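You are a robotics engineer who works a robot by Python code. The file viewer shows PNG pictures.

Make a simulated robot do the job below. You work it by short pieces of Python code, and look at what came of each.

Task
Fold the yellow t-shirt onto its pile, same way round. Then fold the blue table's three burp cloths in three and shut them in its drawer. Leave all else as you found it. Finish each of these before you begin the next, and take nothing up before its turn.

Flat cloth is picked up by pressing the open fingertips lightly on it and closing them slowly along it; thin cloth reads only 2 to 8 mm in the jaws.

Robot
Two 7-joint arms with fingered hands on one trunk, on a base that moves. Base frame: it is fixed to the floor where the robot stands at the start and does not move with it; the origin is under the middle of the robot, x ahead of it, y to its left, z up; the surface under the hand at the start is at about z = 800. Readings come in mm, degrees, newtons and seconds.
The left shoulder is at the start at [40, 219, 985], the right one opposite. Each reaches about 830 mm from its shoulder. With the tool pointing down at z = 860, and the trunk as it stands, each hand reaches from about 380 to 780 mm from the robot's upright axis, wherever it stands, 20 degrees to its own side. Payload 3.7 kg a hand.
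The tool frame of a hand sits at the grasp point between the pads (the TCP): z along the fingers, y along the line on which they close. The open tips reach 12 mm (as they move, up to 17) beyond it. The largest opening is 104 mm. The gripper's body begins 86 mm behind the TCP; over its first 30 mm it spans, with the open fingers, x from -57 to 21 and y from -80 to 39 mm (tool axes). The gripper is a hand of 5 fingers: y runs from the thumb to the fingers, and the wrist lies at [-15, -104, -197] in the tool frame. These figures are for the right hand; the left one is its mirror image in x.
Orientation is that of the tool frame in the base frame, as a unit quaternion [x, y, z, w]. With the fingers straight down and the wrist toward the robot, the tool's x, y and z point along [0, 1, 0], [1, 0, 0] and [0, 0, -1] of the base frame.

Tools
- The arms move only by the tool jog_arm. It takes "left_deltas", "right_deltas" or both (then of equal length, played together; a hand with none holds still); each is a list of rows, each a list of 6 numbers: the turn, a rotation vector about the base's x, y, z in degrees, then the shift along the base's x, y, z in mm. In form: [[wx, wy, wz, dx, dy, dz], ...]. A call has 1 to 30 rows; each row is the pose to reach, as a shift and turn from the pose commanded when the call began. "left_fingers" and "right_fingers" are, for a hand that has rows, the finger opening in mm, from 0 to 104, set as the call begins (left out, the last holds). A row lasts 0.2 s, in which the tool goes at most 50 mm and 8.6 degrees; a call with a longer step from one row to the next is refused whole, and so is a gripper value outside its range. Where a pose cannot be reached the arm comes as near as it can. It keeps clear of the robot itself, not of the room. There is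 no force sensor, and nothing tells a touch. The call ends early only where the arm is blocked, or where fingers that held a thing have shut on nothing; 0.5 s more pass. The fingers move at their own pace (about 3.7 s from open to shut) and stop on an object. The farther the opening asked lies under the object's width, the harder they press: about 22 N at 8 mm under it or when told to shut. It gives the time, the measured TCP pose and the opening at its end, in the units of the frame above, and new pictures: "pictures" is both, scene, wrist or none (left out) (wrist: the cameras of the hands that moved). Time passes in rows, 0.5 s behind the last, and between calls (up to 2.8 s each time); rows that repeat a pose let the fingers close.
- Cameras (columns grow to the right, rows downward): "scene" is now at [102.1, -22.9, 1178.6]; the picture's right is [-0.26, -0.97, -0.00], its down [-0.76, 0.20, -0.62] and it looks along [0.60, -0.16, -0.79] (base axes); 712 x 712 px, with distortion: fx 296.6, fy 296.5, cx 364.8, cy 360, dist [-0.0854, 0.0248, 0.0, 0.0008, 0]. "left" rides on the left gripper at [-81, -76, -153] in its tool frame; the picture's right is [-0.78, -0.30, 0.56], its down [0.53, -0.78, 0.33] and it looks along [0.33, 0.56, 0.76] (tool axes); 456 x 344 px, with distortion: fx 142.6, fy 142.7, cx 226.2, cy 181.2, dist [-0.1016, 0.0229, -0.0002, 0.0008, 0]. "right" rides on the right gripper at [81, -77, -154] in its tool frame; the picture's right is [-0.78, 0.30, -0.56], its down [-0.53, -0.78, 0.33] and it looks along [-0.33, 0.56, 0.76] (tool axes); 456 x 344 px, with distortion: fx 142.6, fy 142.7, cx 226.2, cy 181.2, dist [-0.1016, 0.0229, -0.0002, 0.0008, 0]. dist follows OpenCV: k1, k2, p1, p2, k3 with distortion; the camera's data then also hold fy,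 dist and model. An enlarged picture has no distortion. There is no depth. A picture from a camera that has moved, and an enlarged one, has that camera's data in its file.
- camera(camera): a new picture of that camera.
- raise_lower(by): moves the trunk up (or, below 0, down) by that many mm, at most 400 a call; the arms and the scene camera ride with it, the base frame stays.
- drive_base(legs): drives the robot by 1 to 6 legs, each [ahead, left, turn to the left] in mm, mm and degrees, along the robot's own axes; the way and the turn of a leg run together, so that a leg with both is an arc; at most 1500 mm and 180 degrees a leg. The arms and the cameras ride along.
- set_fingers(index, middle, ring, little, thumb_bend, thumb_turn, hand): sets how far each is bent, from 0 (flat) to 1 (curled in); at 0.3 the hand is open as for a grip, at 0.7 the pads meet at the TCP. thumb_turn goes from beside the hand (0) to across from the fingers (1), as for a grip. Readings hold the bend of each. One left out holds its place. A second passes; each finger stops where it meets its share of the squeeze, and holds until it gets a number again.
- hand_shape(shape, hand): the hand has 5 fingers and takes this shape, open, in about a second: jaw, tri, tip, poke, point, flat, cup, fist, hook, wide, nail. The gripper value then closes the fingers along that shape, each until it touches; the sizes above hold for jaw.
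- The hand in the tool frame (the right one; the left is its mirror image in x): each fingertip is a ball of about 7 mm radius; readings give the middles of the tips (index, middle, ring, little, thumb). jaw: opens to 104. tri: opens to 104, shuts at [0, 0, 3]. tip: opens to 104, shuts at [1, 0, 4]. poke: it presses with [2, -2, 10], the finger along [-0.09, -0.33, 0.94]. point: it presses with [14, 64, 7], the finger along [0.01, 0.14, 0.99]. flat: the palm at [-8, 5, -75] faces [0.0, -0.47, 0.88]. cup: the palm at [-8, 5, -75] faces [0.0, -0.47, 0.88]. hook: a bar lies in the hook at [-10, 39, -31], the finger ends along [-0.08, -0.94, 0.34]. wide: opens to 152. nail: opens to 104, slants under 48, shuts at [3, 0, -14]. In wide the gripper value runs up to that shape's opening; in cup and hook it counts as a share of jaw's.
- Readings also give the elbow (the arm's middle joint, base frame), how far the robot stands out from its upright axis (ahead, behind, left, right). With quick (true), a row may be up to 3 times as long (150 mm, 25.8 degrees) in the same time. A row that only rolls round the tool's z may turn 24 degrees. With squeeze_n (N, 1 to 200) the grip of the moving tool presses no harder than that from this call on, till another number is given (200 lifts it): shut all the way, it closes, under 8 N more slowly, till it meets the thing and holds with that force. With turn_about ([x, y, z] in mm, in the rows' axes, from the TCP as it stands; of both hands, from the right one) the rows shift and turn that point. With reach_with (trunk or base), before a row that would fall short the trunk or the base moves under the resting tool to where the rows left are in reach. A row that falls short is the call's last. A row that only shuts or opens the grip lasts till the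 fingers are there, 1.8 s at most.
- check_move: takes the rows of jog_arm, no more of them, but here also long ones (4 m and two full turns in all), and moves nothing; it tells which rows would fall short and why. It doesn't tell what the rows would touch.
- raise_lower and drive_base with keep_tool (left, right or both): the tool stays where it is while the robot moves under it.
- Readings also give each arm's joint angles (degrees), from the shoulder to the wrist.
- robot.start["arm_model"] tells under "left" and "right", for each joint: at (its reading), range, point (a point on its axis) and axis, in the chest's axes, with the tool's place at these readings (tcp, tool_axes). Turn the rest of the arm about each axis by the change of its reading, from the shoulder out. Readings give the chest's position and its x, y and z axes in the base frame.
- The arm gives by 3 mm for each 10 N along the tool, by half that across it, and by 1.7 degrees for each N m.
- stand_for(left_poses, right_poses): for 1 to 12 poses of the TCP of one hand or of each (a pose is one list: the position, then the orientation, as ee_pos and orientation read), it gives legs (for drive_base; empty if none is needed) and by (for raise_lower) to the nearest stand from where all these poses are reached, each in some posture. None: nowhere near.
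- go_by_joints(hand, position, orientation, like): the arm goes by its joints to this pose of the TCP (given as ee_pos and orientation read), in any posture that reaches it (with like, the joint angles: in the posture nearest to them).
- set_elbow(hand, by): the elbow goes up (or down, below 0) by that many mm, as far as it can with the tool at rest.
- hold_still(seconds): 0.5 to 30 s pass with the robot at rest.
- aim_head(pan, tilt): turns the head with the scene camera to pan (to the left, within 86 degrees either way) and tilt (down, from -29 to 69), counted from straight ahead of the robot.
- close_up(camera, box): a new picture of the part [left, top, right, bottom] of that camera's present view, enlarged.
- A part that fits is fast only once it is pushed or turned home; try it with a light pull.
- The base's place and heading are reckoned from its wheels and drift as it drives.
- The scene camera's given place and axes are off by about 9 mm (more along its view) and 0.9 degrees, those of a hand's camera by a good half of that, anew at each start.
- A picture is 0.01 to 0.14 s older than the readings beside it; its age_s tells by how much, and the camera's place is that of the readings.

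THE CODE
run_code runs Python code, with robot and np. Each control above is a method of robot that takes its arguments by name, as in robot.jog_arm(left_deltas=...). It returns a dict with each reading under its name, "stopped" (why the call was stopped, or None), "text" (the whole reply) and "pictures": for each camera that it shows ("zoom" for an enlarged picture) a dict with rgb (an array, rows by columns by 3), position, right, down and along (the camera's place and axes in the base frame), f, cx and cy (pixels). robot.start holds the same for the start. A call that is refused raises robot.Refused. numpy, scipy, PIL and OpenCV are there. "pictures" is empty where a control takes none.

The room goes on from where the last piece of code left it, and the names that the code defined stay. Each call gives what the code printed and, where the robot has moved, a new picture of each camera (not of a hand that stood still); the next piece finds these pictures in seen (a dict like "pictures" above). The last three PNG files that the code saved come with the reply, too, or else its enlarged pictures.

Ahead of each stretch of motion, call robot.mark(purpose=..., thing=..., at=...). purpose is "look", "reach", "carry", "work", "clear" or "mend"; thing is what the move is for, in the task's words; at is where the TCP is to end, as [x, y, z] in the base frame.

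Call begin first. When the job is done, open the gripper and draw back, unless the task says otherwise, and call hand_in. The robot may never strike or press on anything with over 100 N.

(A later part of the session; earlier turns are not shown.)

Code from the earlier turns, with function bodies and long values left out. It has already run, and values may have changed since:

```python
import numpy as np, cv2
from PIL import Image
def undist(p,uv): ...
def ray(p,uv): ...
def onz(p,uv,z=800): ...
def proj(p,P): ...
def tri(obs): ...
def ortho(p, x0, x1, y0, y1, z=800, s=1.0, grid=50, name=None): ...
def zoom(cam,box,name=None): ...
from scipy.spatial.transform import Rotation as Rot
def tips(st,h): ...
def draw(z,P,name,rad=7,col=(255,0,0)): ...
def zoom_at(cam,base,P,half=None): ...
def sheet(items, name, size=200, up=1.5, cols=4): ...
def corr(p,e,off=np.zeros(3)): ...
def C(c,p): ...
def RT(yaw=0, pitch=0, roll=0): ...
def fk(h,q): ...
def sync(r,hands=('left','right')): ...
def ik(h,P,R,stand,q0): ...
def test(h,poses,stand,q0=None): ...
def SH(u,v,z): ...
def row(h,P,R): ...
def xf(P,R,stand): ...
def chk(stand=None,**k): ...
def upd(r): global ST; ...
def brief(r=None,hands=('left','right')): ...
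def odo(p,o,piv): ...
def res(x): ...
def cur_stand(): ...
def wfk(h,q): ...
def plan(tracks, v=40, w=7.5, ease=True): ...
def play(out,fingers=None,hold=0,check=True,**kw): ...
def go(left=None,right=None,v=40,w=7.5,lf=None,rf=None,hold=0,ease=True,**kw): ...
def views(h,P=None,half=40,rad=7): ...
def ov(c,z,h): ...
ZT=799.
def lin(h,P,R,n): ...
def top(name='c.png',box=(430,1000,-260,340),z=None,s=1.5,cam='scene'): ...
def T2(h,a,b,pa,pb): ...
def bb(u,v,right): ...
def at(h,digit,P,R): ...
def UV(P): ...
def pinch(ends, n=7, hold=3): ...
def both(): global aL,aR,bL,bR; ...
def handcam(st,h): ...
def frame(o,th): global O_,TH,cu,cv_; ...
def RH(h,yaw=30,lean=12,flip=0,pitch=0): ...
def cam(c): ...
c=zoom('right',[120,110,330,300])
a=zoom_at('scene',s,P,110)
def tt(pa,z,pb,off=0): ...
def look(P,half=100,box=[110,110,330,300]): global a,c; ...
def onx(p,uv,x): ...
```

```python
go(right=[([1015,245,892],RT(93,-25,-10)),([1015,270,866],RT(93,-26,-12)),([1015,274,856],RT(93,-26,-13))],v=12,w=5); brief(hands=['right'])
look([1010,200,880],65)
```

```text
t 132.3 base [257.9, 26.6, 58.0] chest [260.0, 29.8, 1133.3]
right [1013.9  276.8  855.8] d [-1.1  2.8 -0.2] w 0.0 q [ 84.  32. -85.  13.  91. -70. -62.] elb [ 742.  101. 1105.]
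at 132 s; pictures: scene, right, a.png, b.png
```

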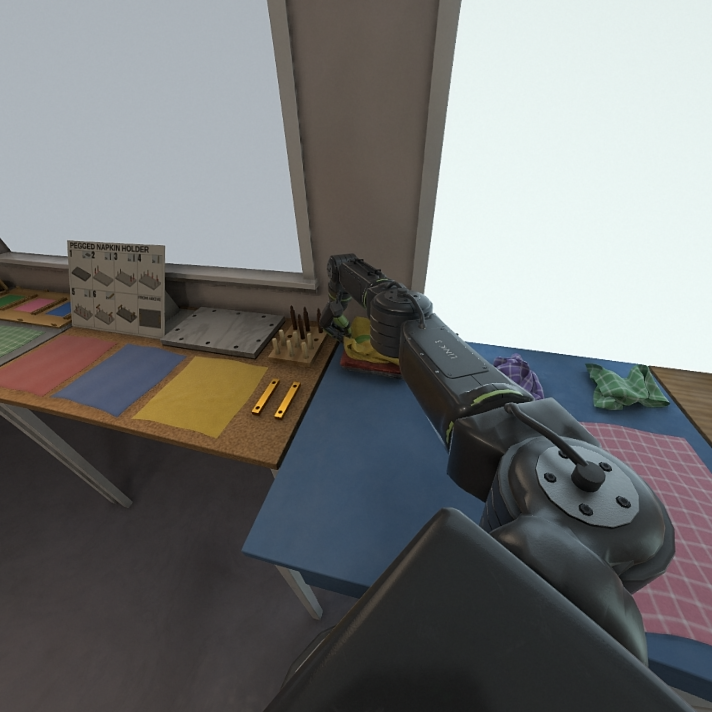

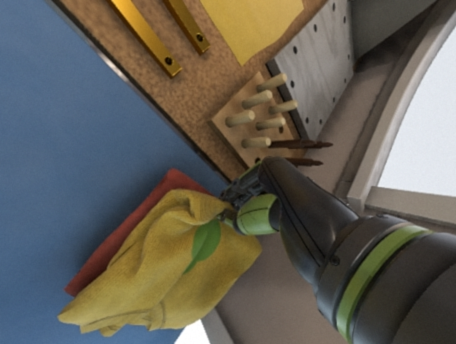

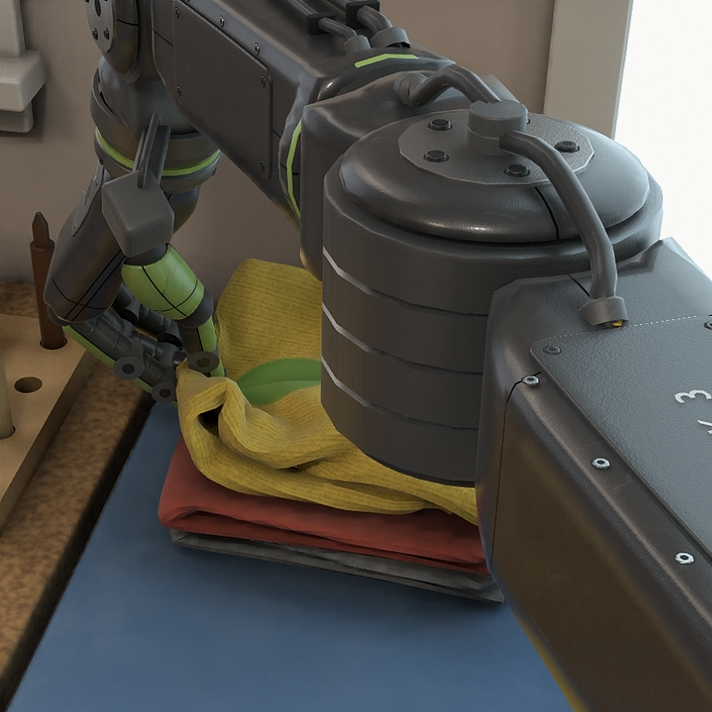

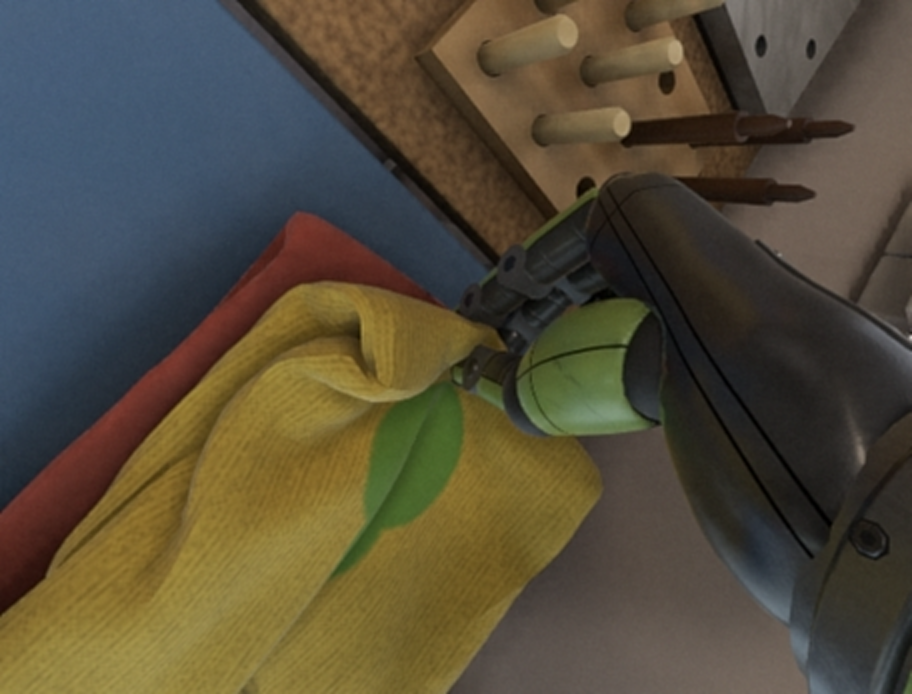

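```python
robot.mark(purpose='clear',thing='yellow t-shirt',at=[1000,270,930])
go(right=[([1014,282,861],RT(93,-18,-13))],v=2.0,w=2,rf=36,hold=2); brief(hands=['right'])
look([1010,200,880],65,box=[60,130,300,344])
```

```text
t 134.0 base [257.9, 26.7, 58.0] chest [260.0, 30.0, 1133.3]
right [1012.8  284.2  861. ] d [-1.2  2.2  0. ] w 35.3 q [ 82.  42. -82.  30.  93. -66. -56.] elb [ 765.   50. 1103.]
at 134 s; pictures: scene, right, a.png, b.png
```

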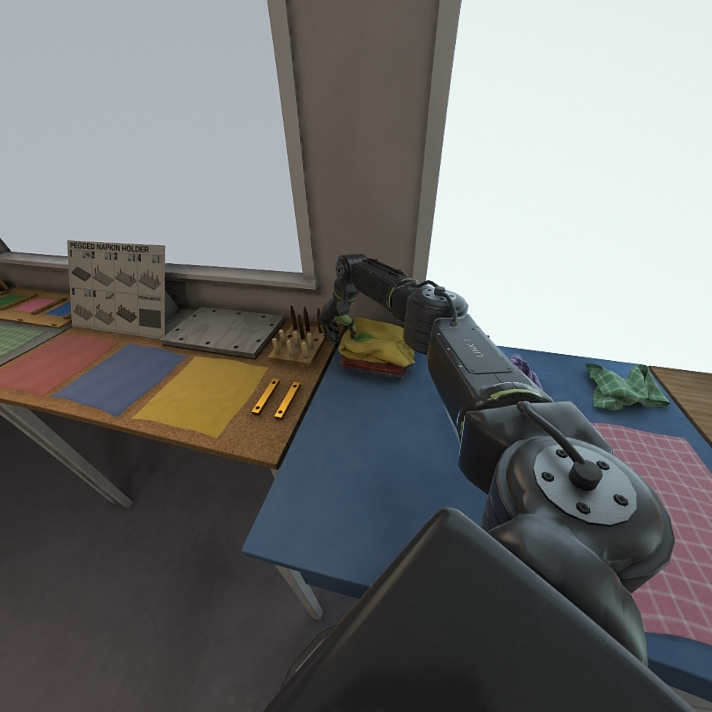

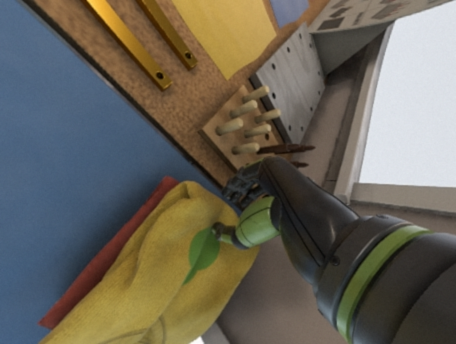

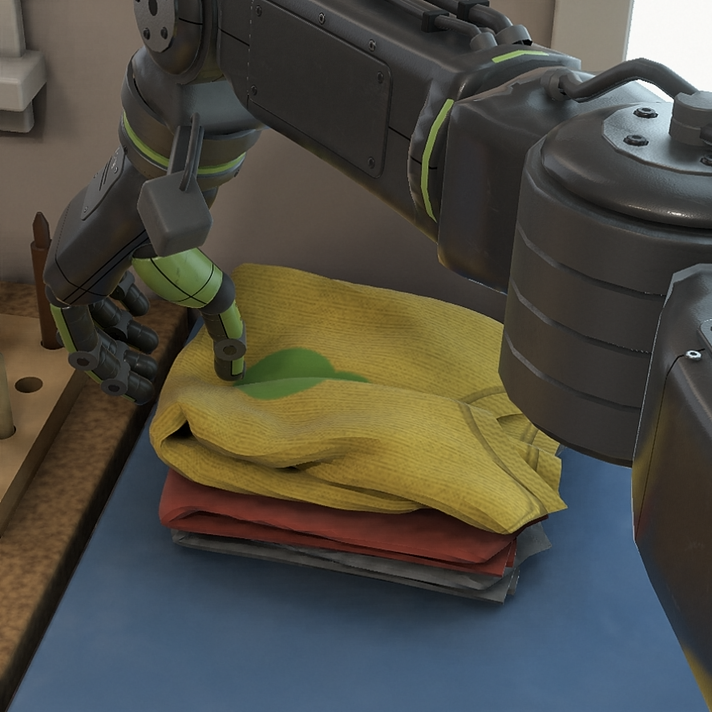

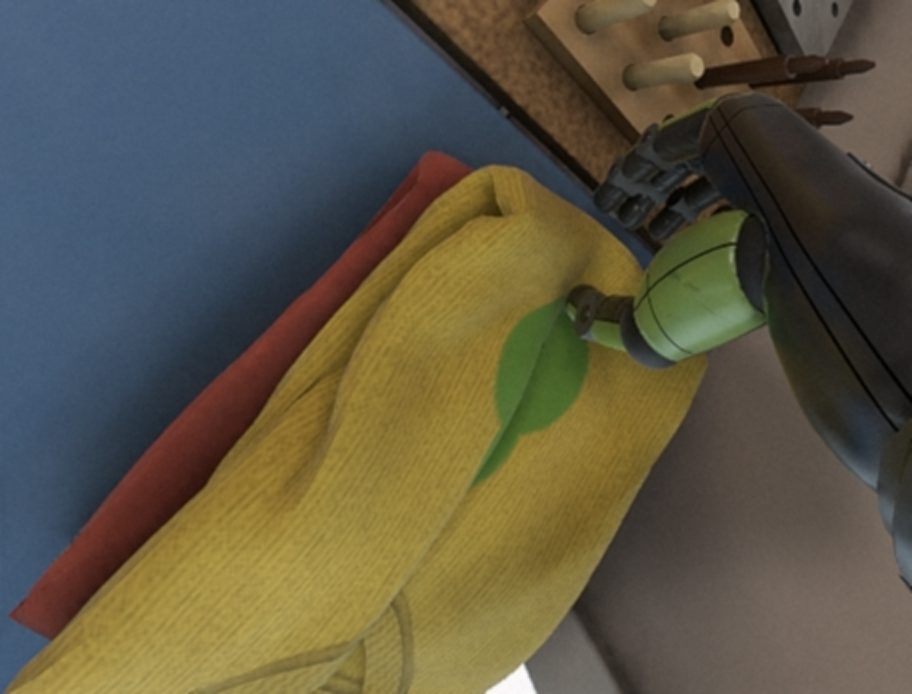

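```python
go(right=[([1008,278,905],RT(92,-14,-13)),([985,235,945],RT(78,-6,-8)),([960,170,960],RT(62,0,-4))],v=25,w=6); brief(hands=['right'])
look([1015,200,860],55,box=[70,90,280,260])
```

```text
t 137.0 base [257.9, 26.7, 58.0] chest [259.8, 28.5, 1132.5]
right [959.7 171.8 959.8] d [-0.3  1.8 -0.2] w 35.3 q [ 90.  84. -85.  89.  85. -58.   1.] elb [ 761. -172. 1135.]
at 137 s; pictures: scene, right, a.png, b.png
```

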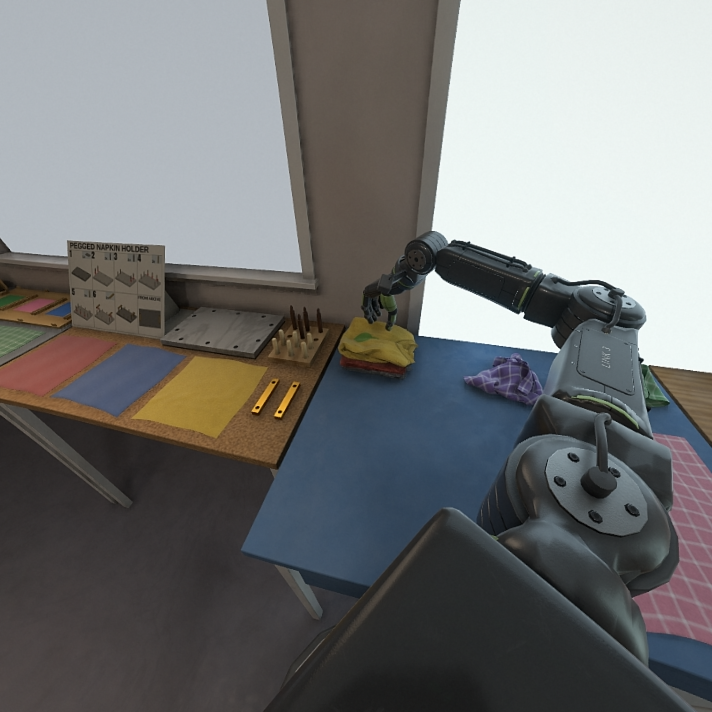

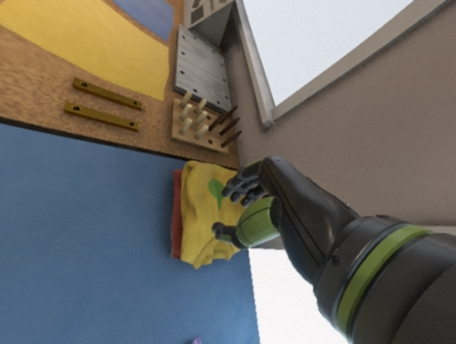

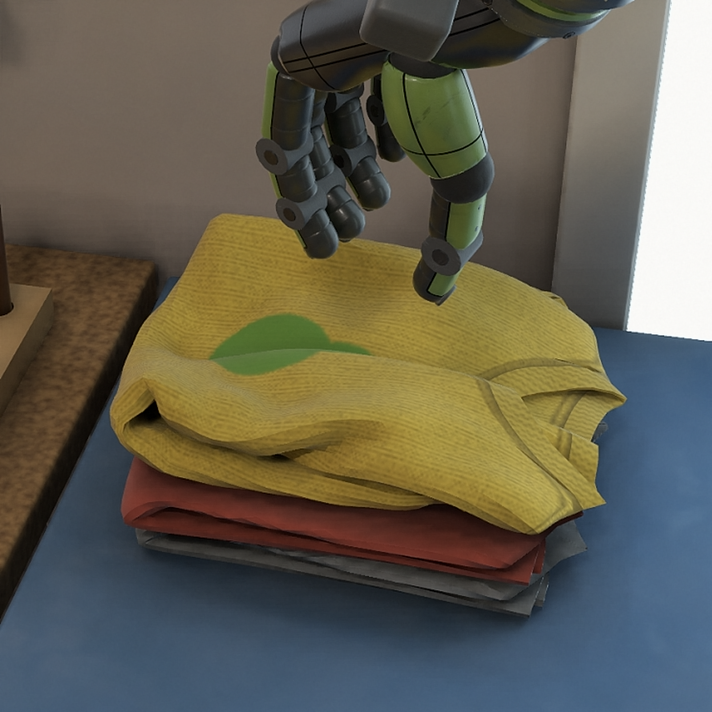

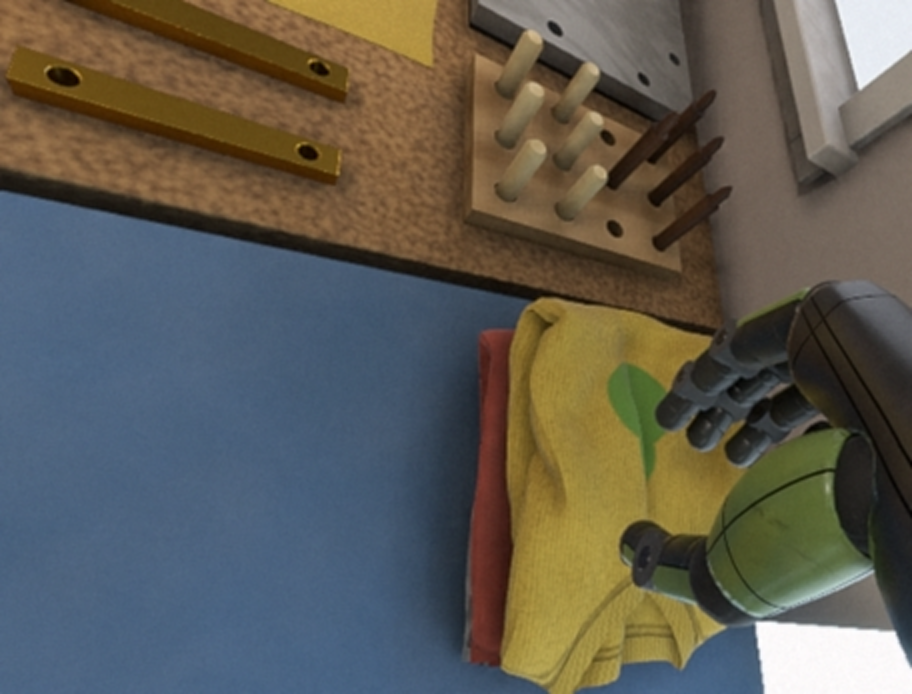

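```python
c2=zoom('right',[165,150,275,275]); Image.fromarray(cv2.resize(c2['rgb'],None,fx=2.5,fy=2.5,interpolation=cv2.INTER_CUBIC)).save('b.png')
A_=C('scene',a)
def tt(pa,pb): return tri([(A_,pa),(C('right',c),(pb[0]/2,pb[1]/2))])
print('red near fold corner',tt((122,515),(481,333)))
print('red near collar corner',tt((531,585),(470,660)))
print('y near fold corner',tt((111,415),(538,299)))
print('y print left',tt((210,357),(628,364)))
print('y print right',tt((371,354),(648,478)))
print('y near neck pt',tt((605,503),(553,693)))
print('y far neck pt',tt((627,401),(684,668)))
print('y near shoulder',tt((530,536),(503,668)))
print('y neck apex',tt((478,376),(640,588)))
for x_ in (1060,1080,1100): print(x_,onx(A_,[(217,214),(400,243),(555,295)],x_))
```

```text
red near fold corner (array([939.7, 281.3, 819.7]), [1.4, 1.4])
red near collar corner (array([940.2, 106.5, 818.3]), [0.0, 0.0])
y near fold corner (array([957.8, 290.3, 858.8]), [0.8, 0.8])
y print left (array([1026.3,  266.2,  845.3]), [1.1, 1.1])
y print right (array([1022.5,  190.9,  863.1]), [1.6, 1.6])
y near neck pt (array([977.1,  84.5, 835.4]), [2.5, 2.5])
y far neck pt (array([1066.3,   80.3,  826.5]), [1.5, 1.5])
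y near shoulder (array([946.8, 106.8, 840.5]), [2.9, 2.9])
y neck apex (array([998.5, 137.6, 879.7]), [4.8, 4.8])
1060 [[1060.   271.9  900. ]
 [1060.   188.4  897.5]
 [1060.   118.5  881.3]]
1080 [[1080.   277.8  887.3]
 [1080.   191.9  884.7]
 [1080.   120.1  868.1]]
1100 [[1100.   283.7  874.6]
 [1100.   195.5  871.9]
 [1100.   121.6  854.8]]
at 137 s; pictures: b.png
```

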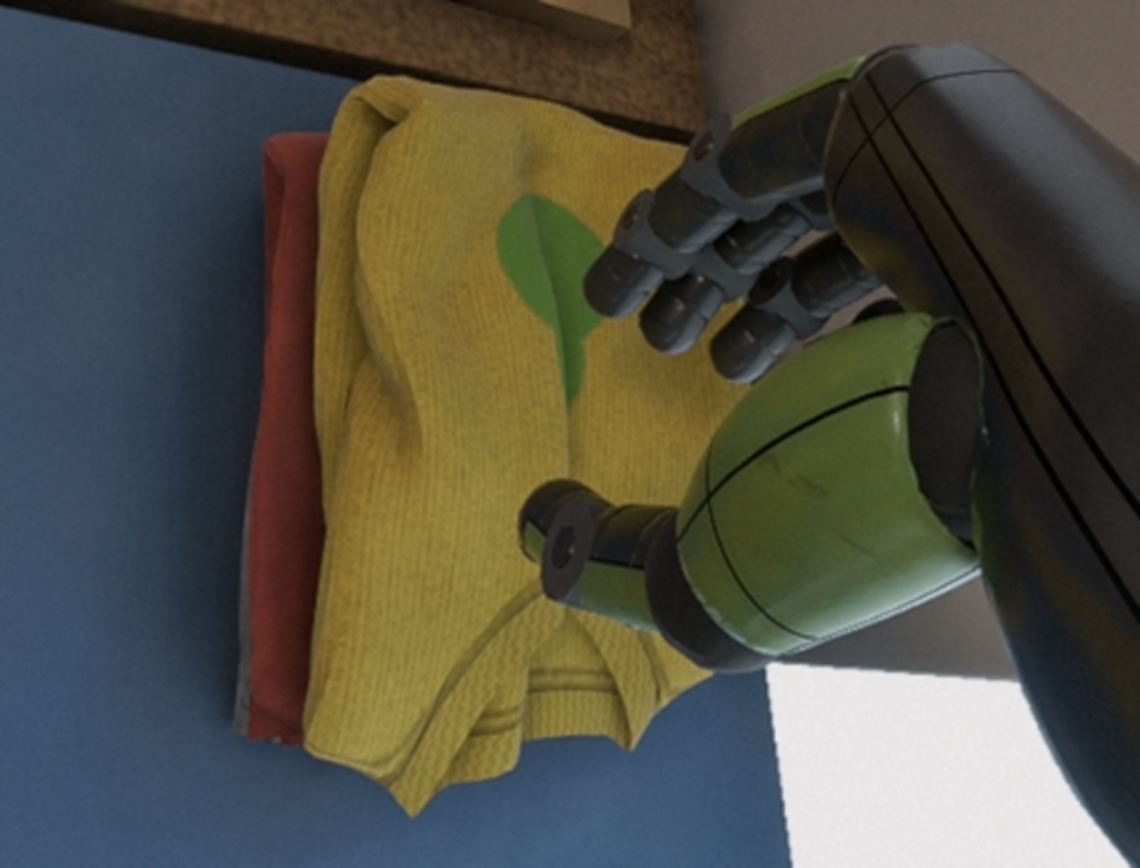

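```python
robot.mark(purpose='work',thing='yellow t-shirt',at=[1022,245,853])
go(right=[([995,225,935],RT(28,0,0)),([1023,245,895],RT(3)),([1023,246,856],RT(3))],v=[30,25,12],w=7,rf=12); brief(hands=['right'])
go(right=[([1023,246,853],RT(3))],v=0.3,ease=False,rf=104,hold=7); brief(hands=['right'])
look([1015,200,860],55,box=[110,100,330,300])
```

```text
t 140.0 base [257.9, 26.7, 58.0] chest [259.7, 29.2, 1133.2]
right [1022.4  248.2  856.9] d [-0.6  2.2  0.9] w 12.2 q [ 81.  57. -91.  64.  53. -66.  74.] elb [ 782.  -29. 1104.]
t 144.3 base [257.9, 26.7, 58.0] chest [259.5, 29.1, 1133.2]
right [1022.9  248.1  855.2] d [-0.1  2.1  2.2] w 95.1 q [ 81.  57. -91.  65.  52. -66.  74.] elb [ 781.  -29. 1103.]
at 145 s; pictures: scene, right, a.png, b.png
```

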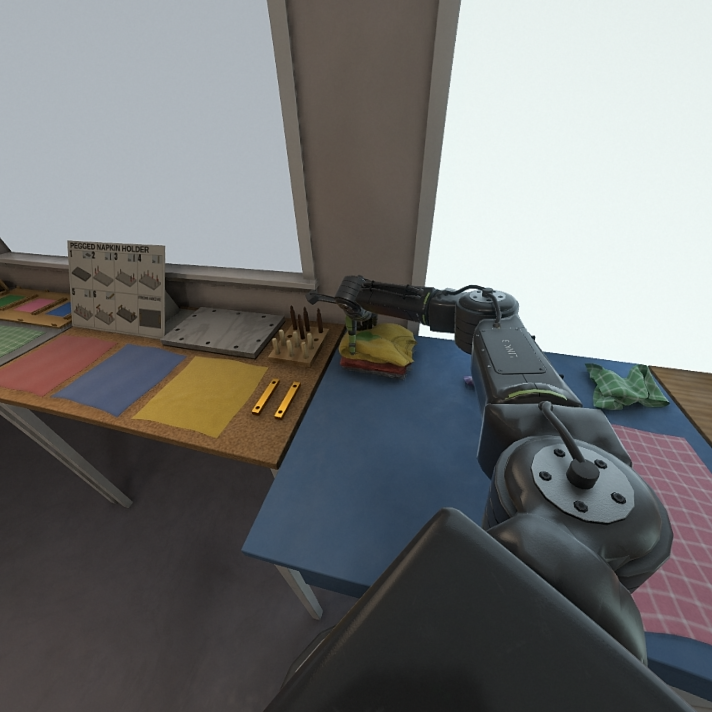

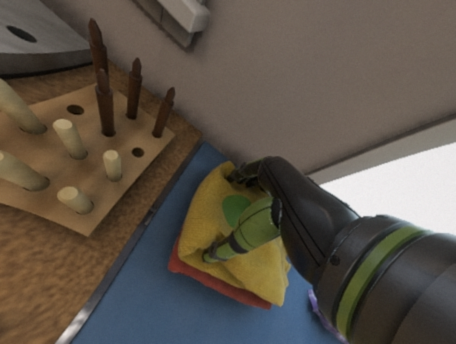

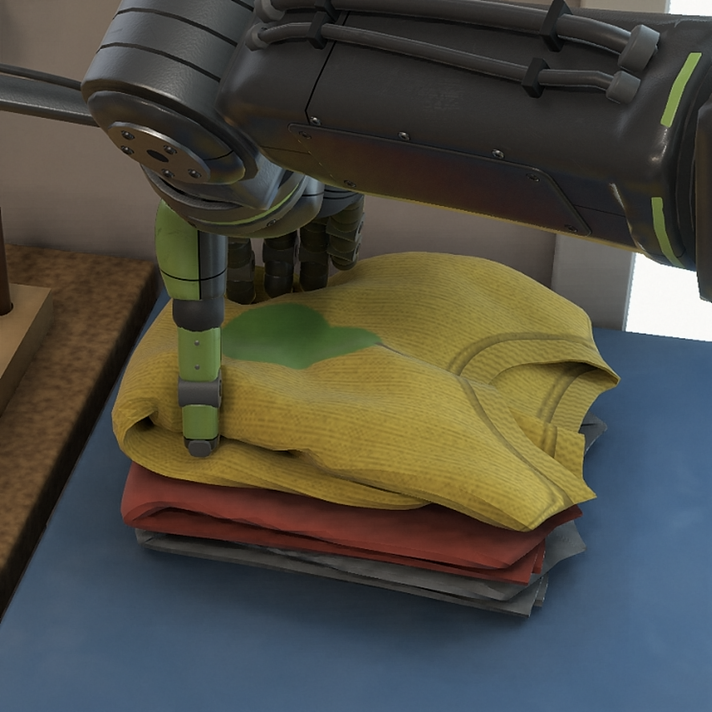

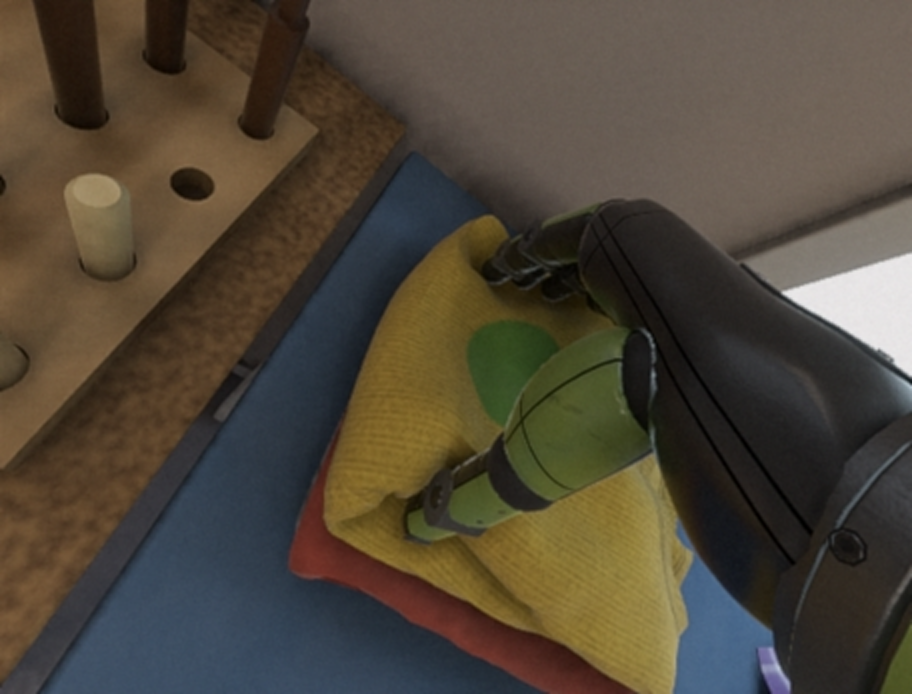

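```python
go(right=[([1023,244,890],RT(3))],v=20,check=False)
go(right=[([1022,205,915],RT(3)),([1024,168,912],RT(3))],v=9,rf=20,hold=1); brief(hands=['right'])
look([1015,200,860],55,box=[110,100,330,300])
```

```text
t 150.8 base [257.9, 26.7, 58.0] chest [259.9, 28.9, 1134.8]
right [1023.6  170.   911.2] d [-0.4  2.  -0.8] w 20.8 q [ 86.  72. -89.  79.  55. -71.  69.] elb [ 779. -109. 1127.]
at 151 s; pictures: scene, right, a.png, b.png
```

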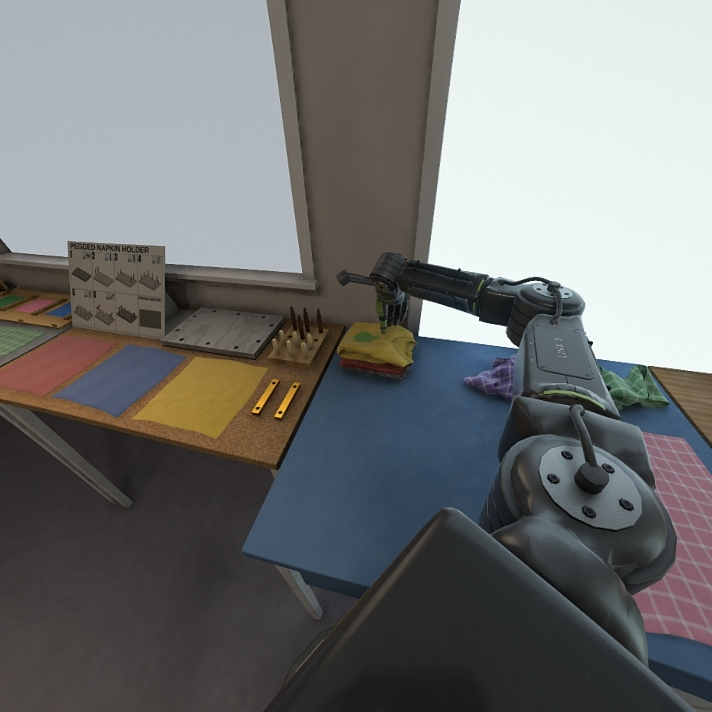

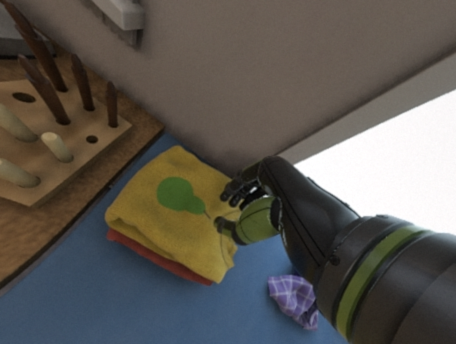

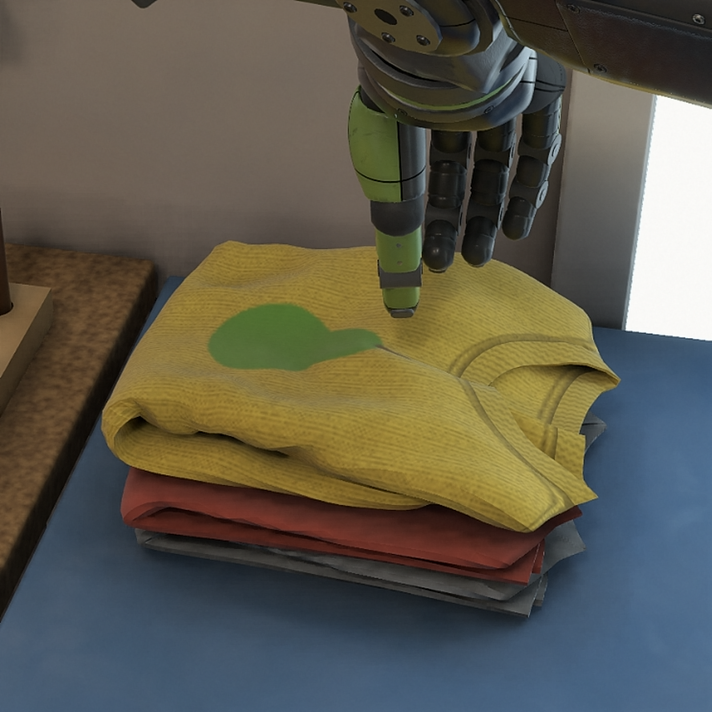

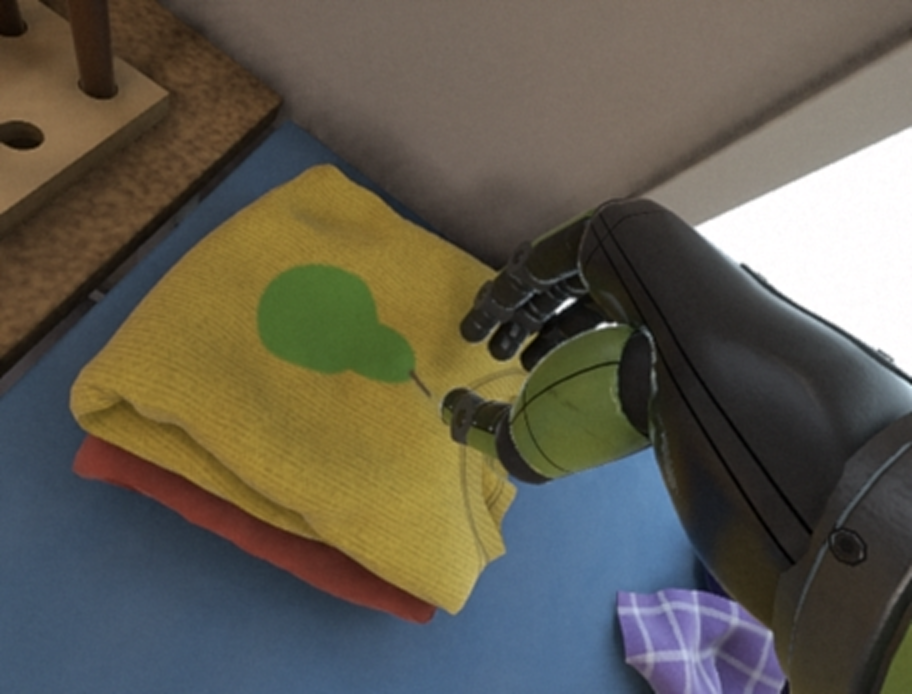

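```python
robot.mark(purpose='work',thing='yellow t-shirt',at=[1022,160,857])
go(right=[([1024,160,880],RT(3)),([1024,160,860],RT(3))],v=[20,10]); brief(hands=['right'])
go(right=[([1019,160,857],RT(3))],v=0.5,ease=False,rf=96,hold=2); brief(hands=['right'])
robot.mark(purpose='clear',thing='yellow t-shirt',at=[900,110,985])
go(right=[([1018,158,905],RT(3)),([975,135,965],RT(14)),([905,105,985],RT(28))],v=[18,30,30]); brief(hands=['right'])
look([1015,200,860],55,box=[130,110,290,230])
```

```text
t 152.1 base [257.9, 26.7, 58.0] chest [259.7, 28.9, 1134.9]
right [1023.3  162.3  860.9] d [-0.7  2.3  0.9] w 21.0 q [ 79.  72. -90.  78.  53. -64.  73.] elb [ 778. -111. 1113.]
t 155.4 base [257.9, 26.7, 58.0] chest [259.7, 28.9, 1134.9]
right [1018.7  162.   857.6] d [-0.3  2.   0.6] w 92.4 q [ 79.  72. -90.  80.  52. -65.  75.] elb [ 777. -113. 1113.]
t 158.0 base [257.9, 26.7, 58.0] chest [259.8, 28.0, 1133.7]
right [903.7 106.2 984.9] d [-1.3  1.2 -0.1] w 95.8 q [ 92.  96. -82. 113.  66. -74.  50.] elb [ 730. -231. 1137.]
at 158 s; pictures: scene, right, a.png, b.png
```

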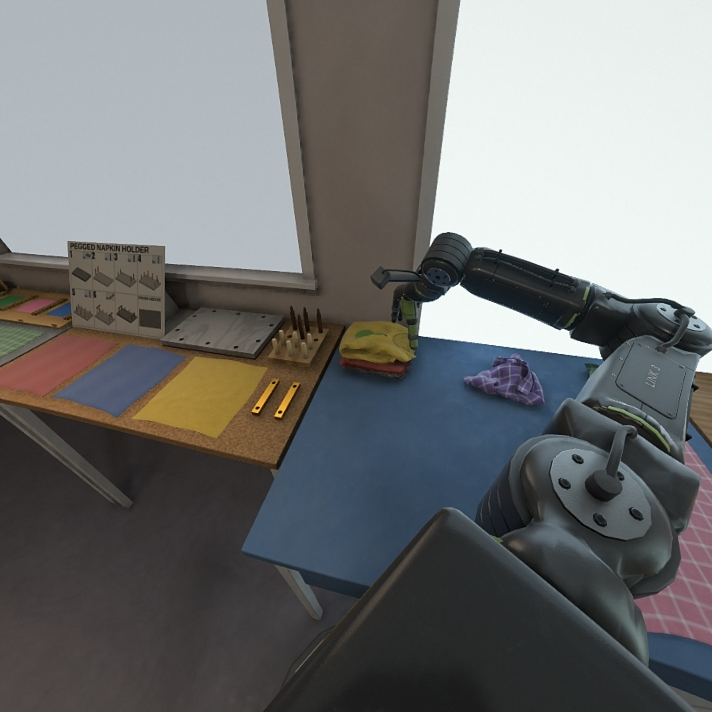

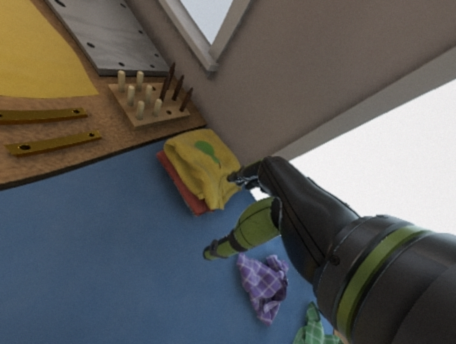

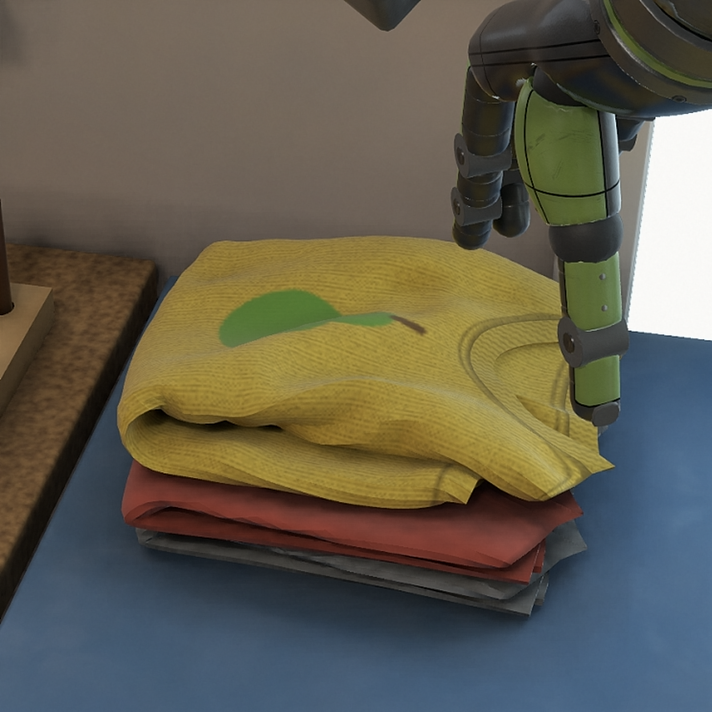

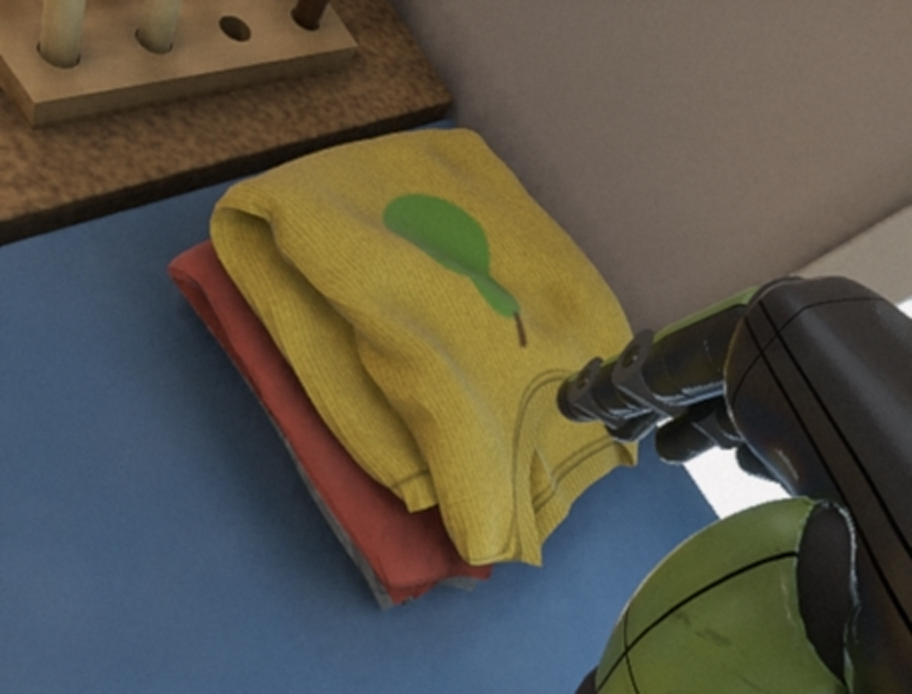

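```python
A_=C('scene',a)
def tt(pa,pb): return tri([(A_,pa),(C('right',c),(pb[0]/2,pb[1]/2))])
print('red near fold corner',tt((122,515),(168,268)))
print('red near collar corner',tt((531,585),(390,603)))
print('y near fold corner',tt((122,420),(214,215)))
print('y far fold corner',tt((214,242),(470,130)))
print('y print left',tt((220,333),(386,205)))
print('y stem end',tt((425,332),(522,346)))
print('y near neck pt',tt((614,467),(540,566)))
print('y near shoulder',tt((535,501),(470,562)))
print('y hem corner',tt((466,503),(413,511)))
print('y near top edge',tt((352,392),(375,325)))
ortho(C('right',c),900,1160,40,340,862,2.5,name='c.png')
```

```text
red near fold corner (array([937.9, 278.8, 820.4]), [3.4, 3.4])
red near collar corner (array([935.5, 105.2, 822.4]), [0.7, 0.7])
y near fold corner (array([947.1, 277.7, 863.8]), [5.1, 5.1])
y far fold corner (array([1107.2,  285.4,  852.5]), [2.7, 2.7])
y print left (array([1023.8,  258.6,  860.4]), [3.0, 3.0])
y stem end (array([1039. ,  169.7,  867.4]), [2.0, 2.0])
y near neck pt (array([995.3,  79.5, 843.4]), [1.8, 1.8])
y near shoulder (array([961.9, 105.4, 847.9]), [5.1, 5.1])
y hem corner (array([956.9, 135. , 843.2]), [2.7, 2.7])
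y near top edge (array([967.5, 196. , 882.9]), [6.8, 6.8])
at 158 s; pictures: c.png
```

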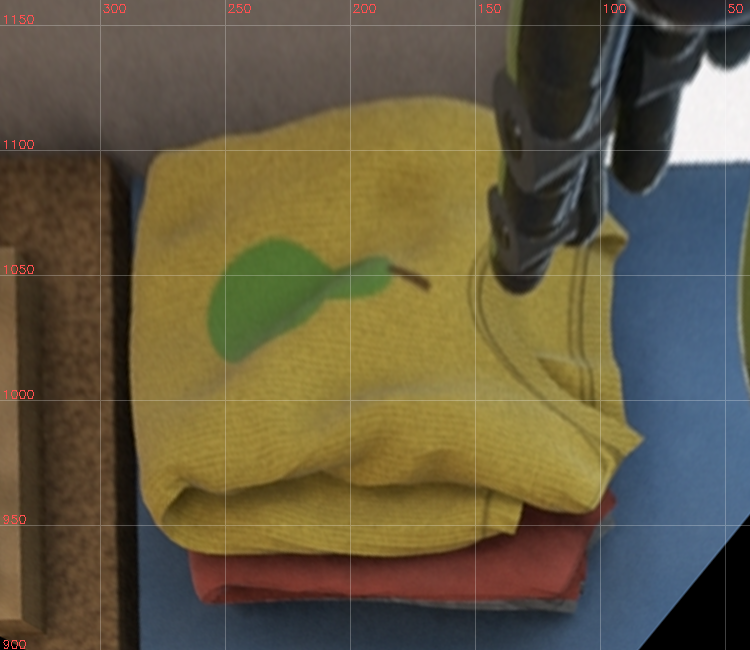

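```python
robot.mark(purpose='mend',thing='yellow t-shirt',at=[928,200,866])
Rr=RT(5)
go(right=[at('right','f',[1000,180,925],RT(12)),at('right','f',[1016,200,892],Rr),at('right','f',[1014,200,862],Rr),at('right','f',[985,198,859],Rr),at('right','f',[980,196,900],Rr),at('right','f',[950,130,985],RT(22))],v=[30,20,10,7,16,30]); brief(hands=['right'])
look([1015,200,860],55,box=[130,110,290,230])
ortho(C('right',c),900,1160,40,340,862,2.5,name='c.png');
```

```text
t 162.8 base [257.9, 26.7, 58.0] chest [259.7, 28.4, 1134.8]
right [898.5 108.2 989.4] d [-0.7  1.4  0.4] w 94.9 q [ 90.  94. -80. 115.  63. -79.  58.] elb [ 734. -225. 1139.]
at 163 s; pictures: scene, right, a.png, b.png, c.png
```

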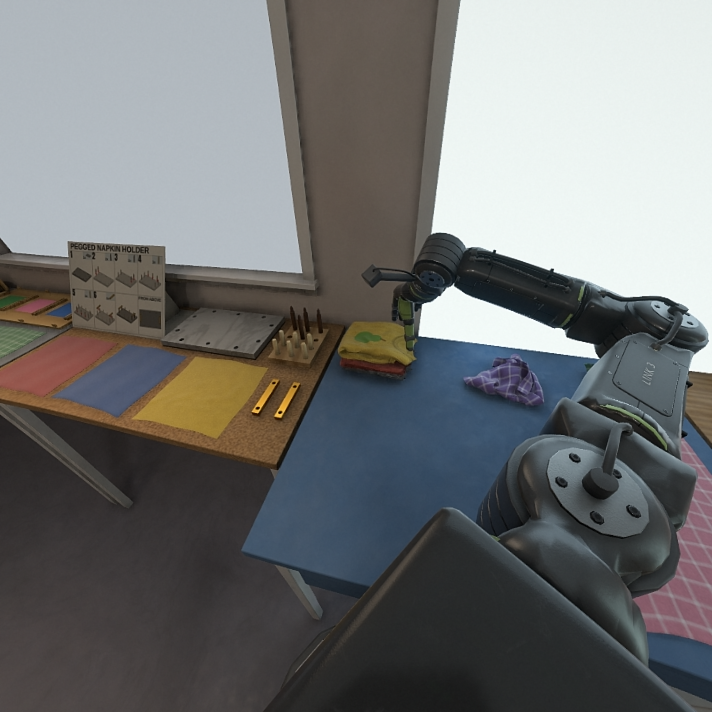

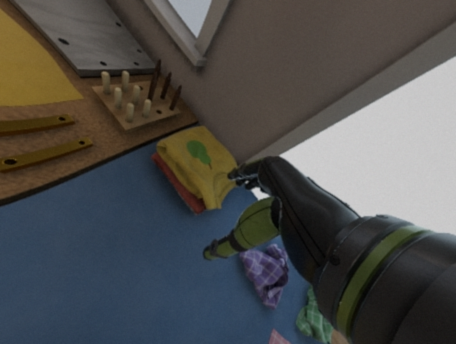

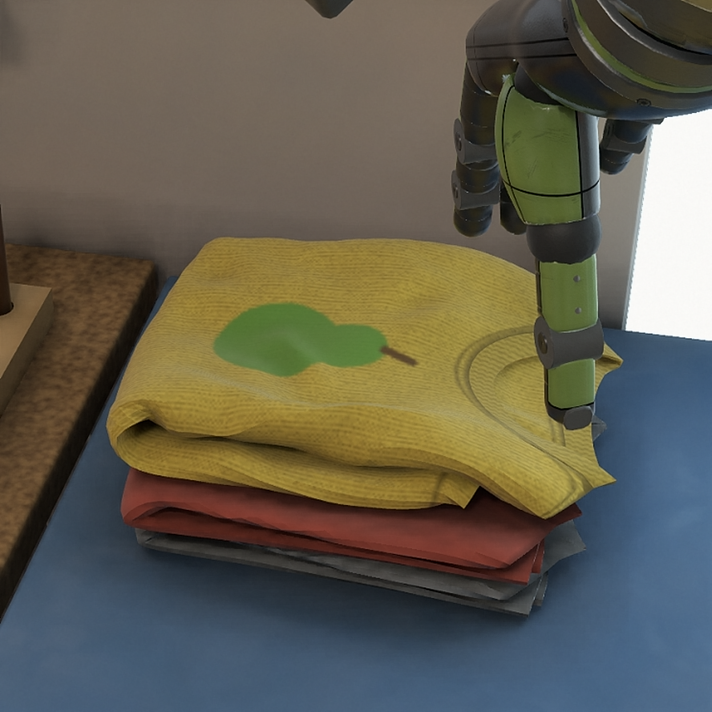

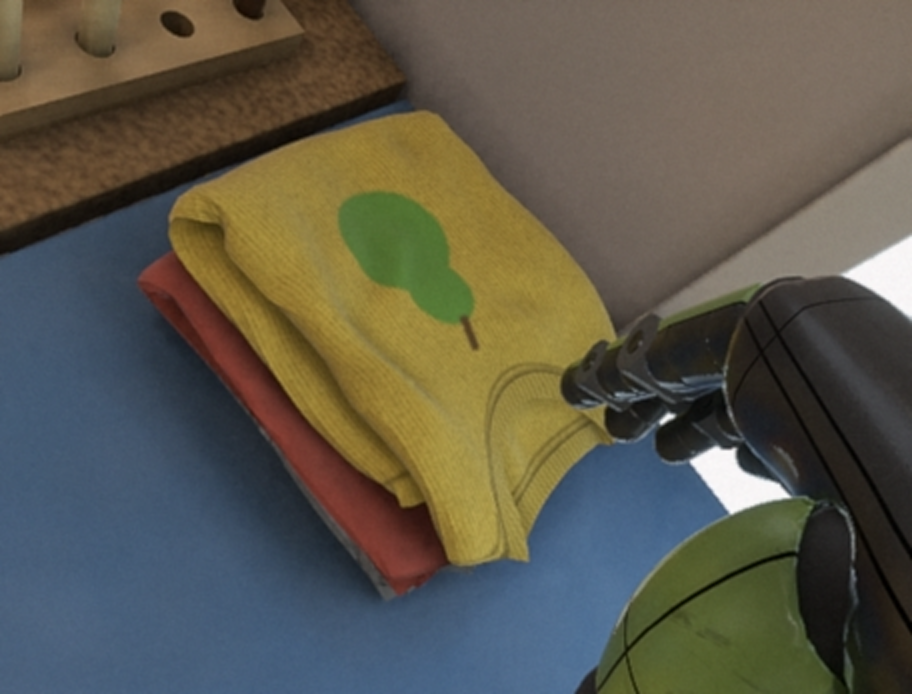

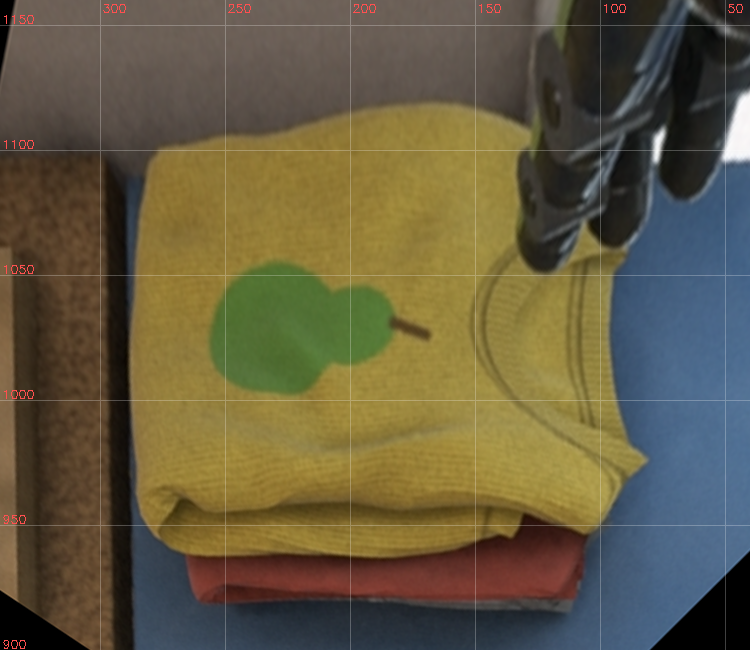

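```python
s=cam('scene'); r_=cam('right')
pA=zoom_at('scene',s,[1010,-150,820],59); Image.fromarray(pA['rgb']).save('a.png')
pB=zoom_at('right',r_,[1010,-150,820],48); Image.fromarray(cv2.resize(pB['rgb'],None,fx=2.2,fy=2.2,interpolation=cv2.INTER_CUBIC)).save('b.png')
print(pA['position'],pB['position'])
```

```text
[ 362.3   68.7 1347.8] [ 795.8  155.4 1143. ]
at 163 s; pictures: a.png, b.png
```

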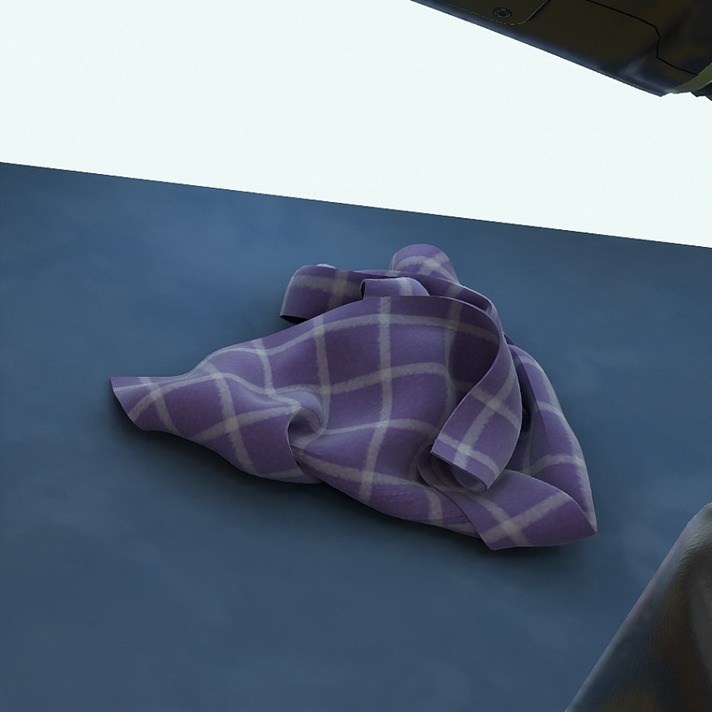

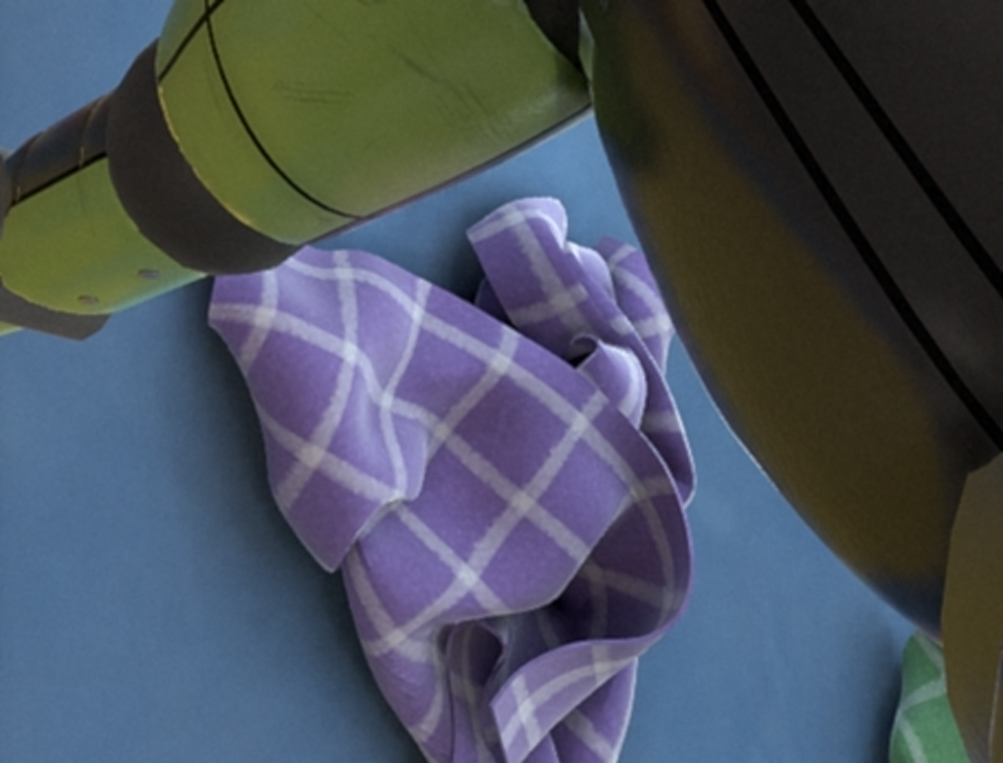

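```python
def REL(x,y,z,yaw=0,pitch=0,roll=0):
    bx,by,hd,_=cur_stand(); p=Rot.from_euler('z',hd,degrees=True).apply([x,y,0])+[bx,by,z]
    return p,RT(hd+yaw,pitch,roll)
robot.mark(purpose='reach',thing='pink burp cloth',at=[535,-420,812])
go(left=[REL(400,240,950,-18),REL(410,190,945,-14)],right=[REL(420,-340,975,-8),REL(410,-190,945,14)],lf=26,rf=26,v=35); brief()
r=upd(robot.drive_base(legs=[[-60,-40,-55.8],[-58,-362,0]]))
r=upd(robot.aim_head(pan=0,tilt=52)); sync(r); brief()
top(box=(430,1180,-720,-120),z=ZT+2,s=1.3)
```

```text
t 165.6 base [257.9, 26.7, 58.0] chest [259.7, 29.3, 1133.2]
left [315.5 477.5 944.4] d [-0.3  0.7 -0.6] w 26.5 q [ 76.  64. -72. 135.  58. -78.  57.] elb [ -58.  455. 1101.]
right [636.7 277.4 944.6] d [-1.4  1.9 -0.4] w 28.1 q [ 92.  64. -90. 135.  60. -71.  62.] elb [ 783.  -70. 1139.]
t 172.4 base [185.4, -391.9, 3.2] chest [188.8, -393.5, 1133.0]
left [ 587.4 -180.9  944.7] d [0. 0. 0.] w 26.5 q [ 76.  64. -72. 135.  58. -78.  57.] elb [ 354.  111. 1101.]
right [ 608.9 -558.8  944.7] d [0. 0. 0.] w 28.1 q [ 92.  64. -90. 135.  60. -71.  62.] elb [ 409. -879. 1139.]
at 172 s; pictures: scene, right, left, c.png
```

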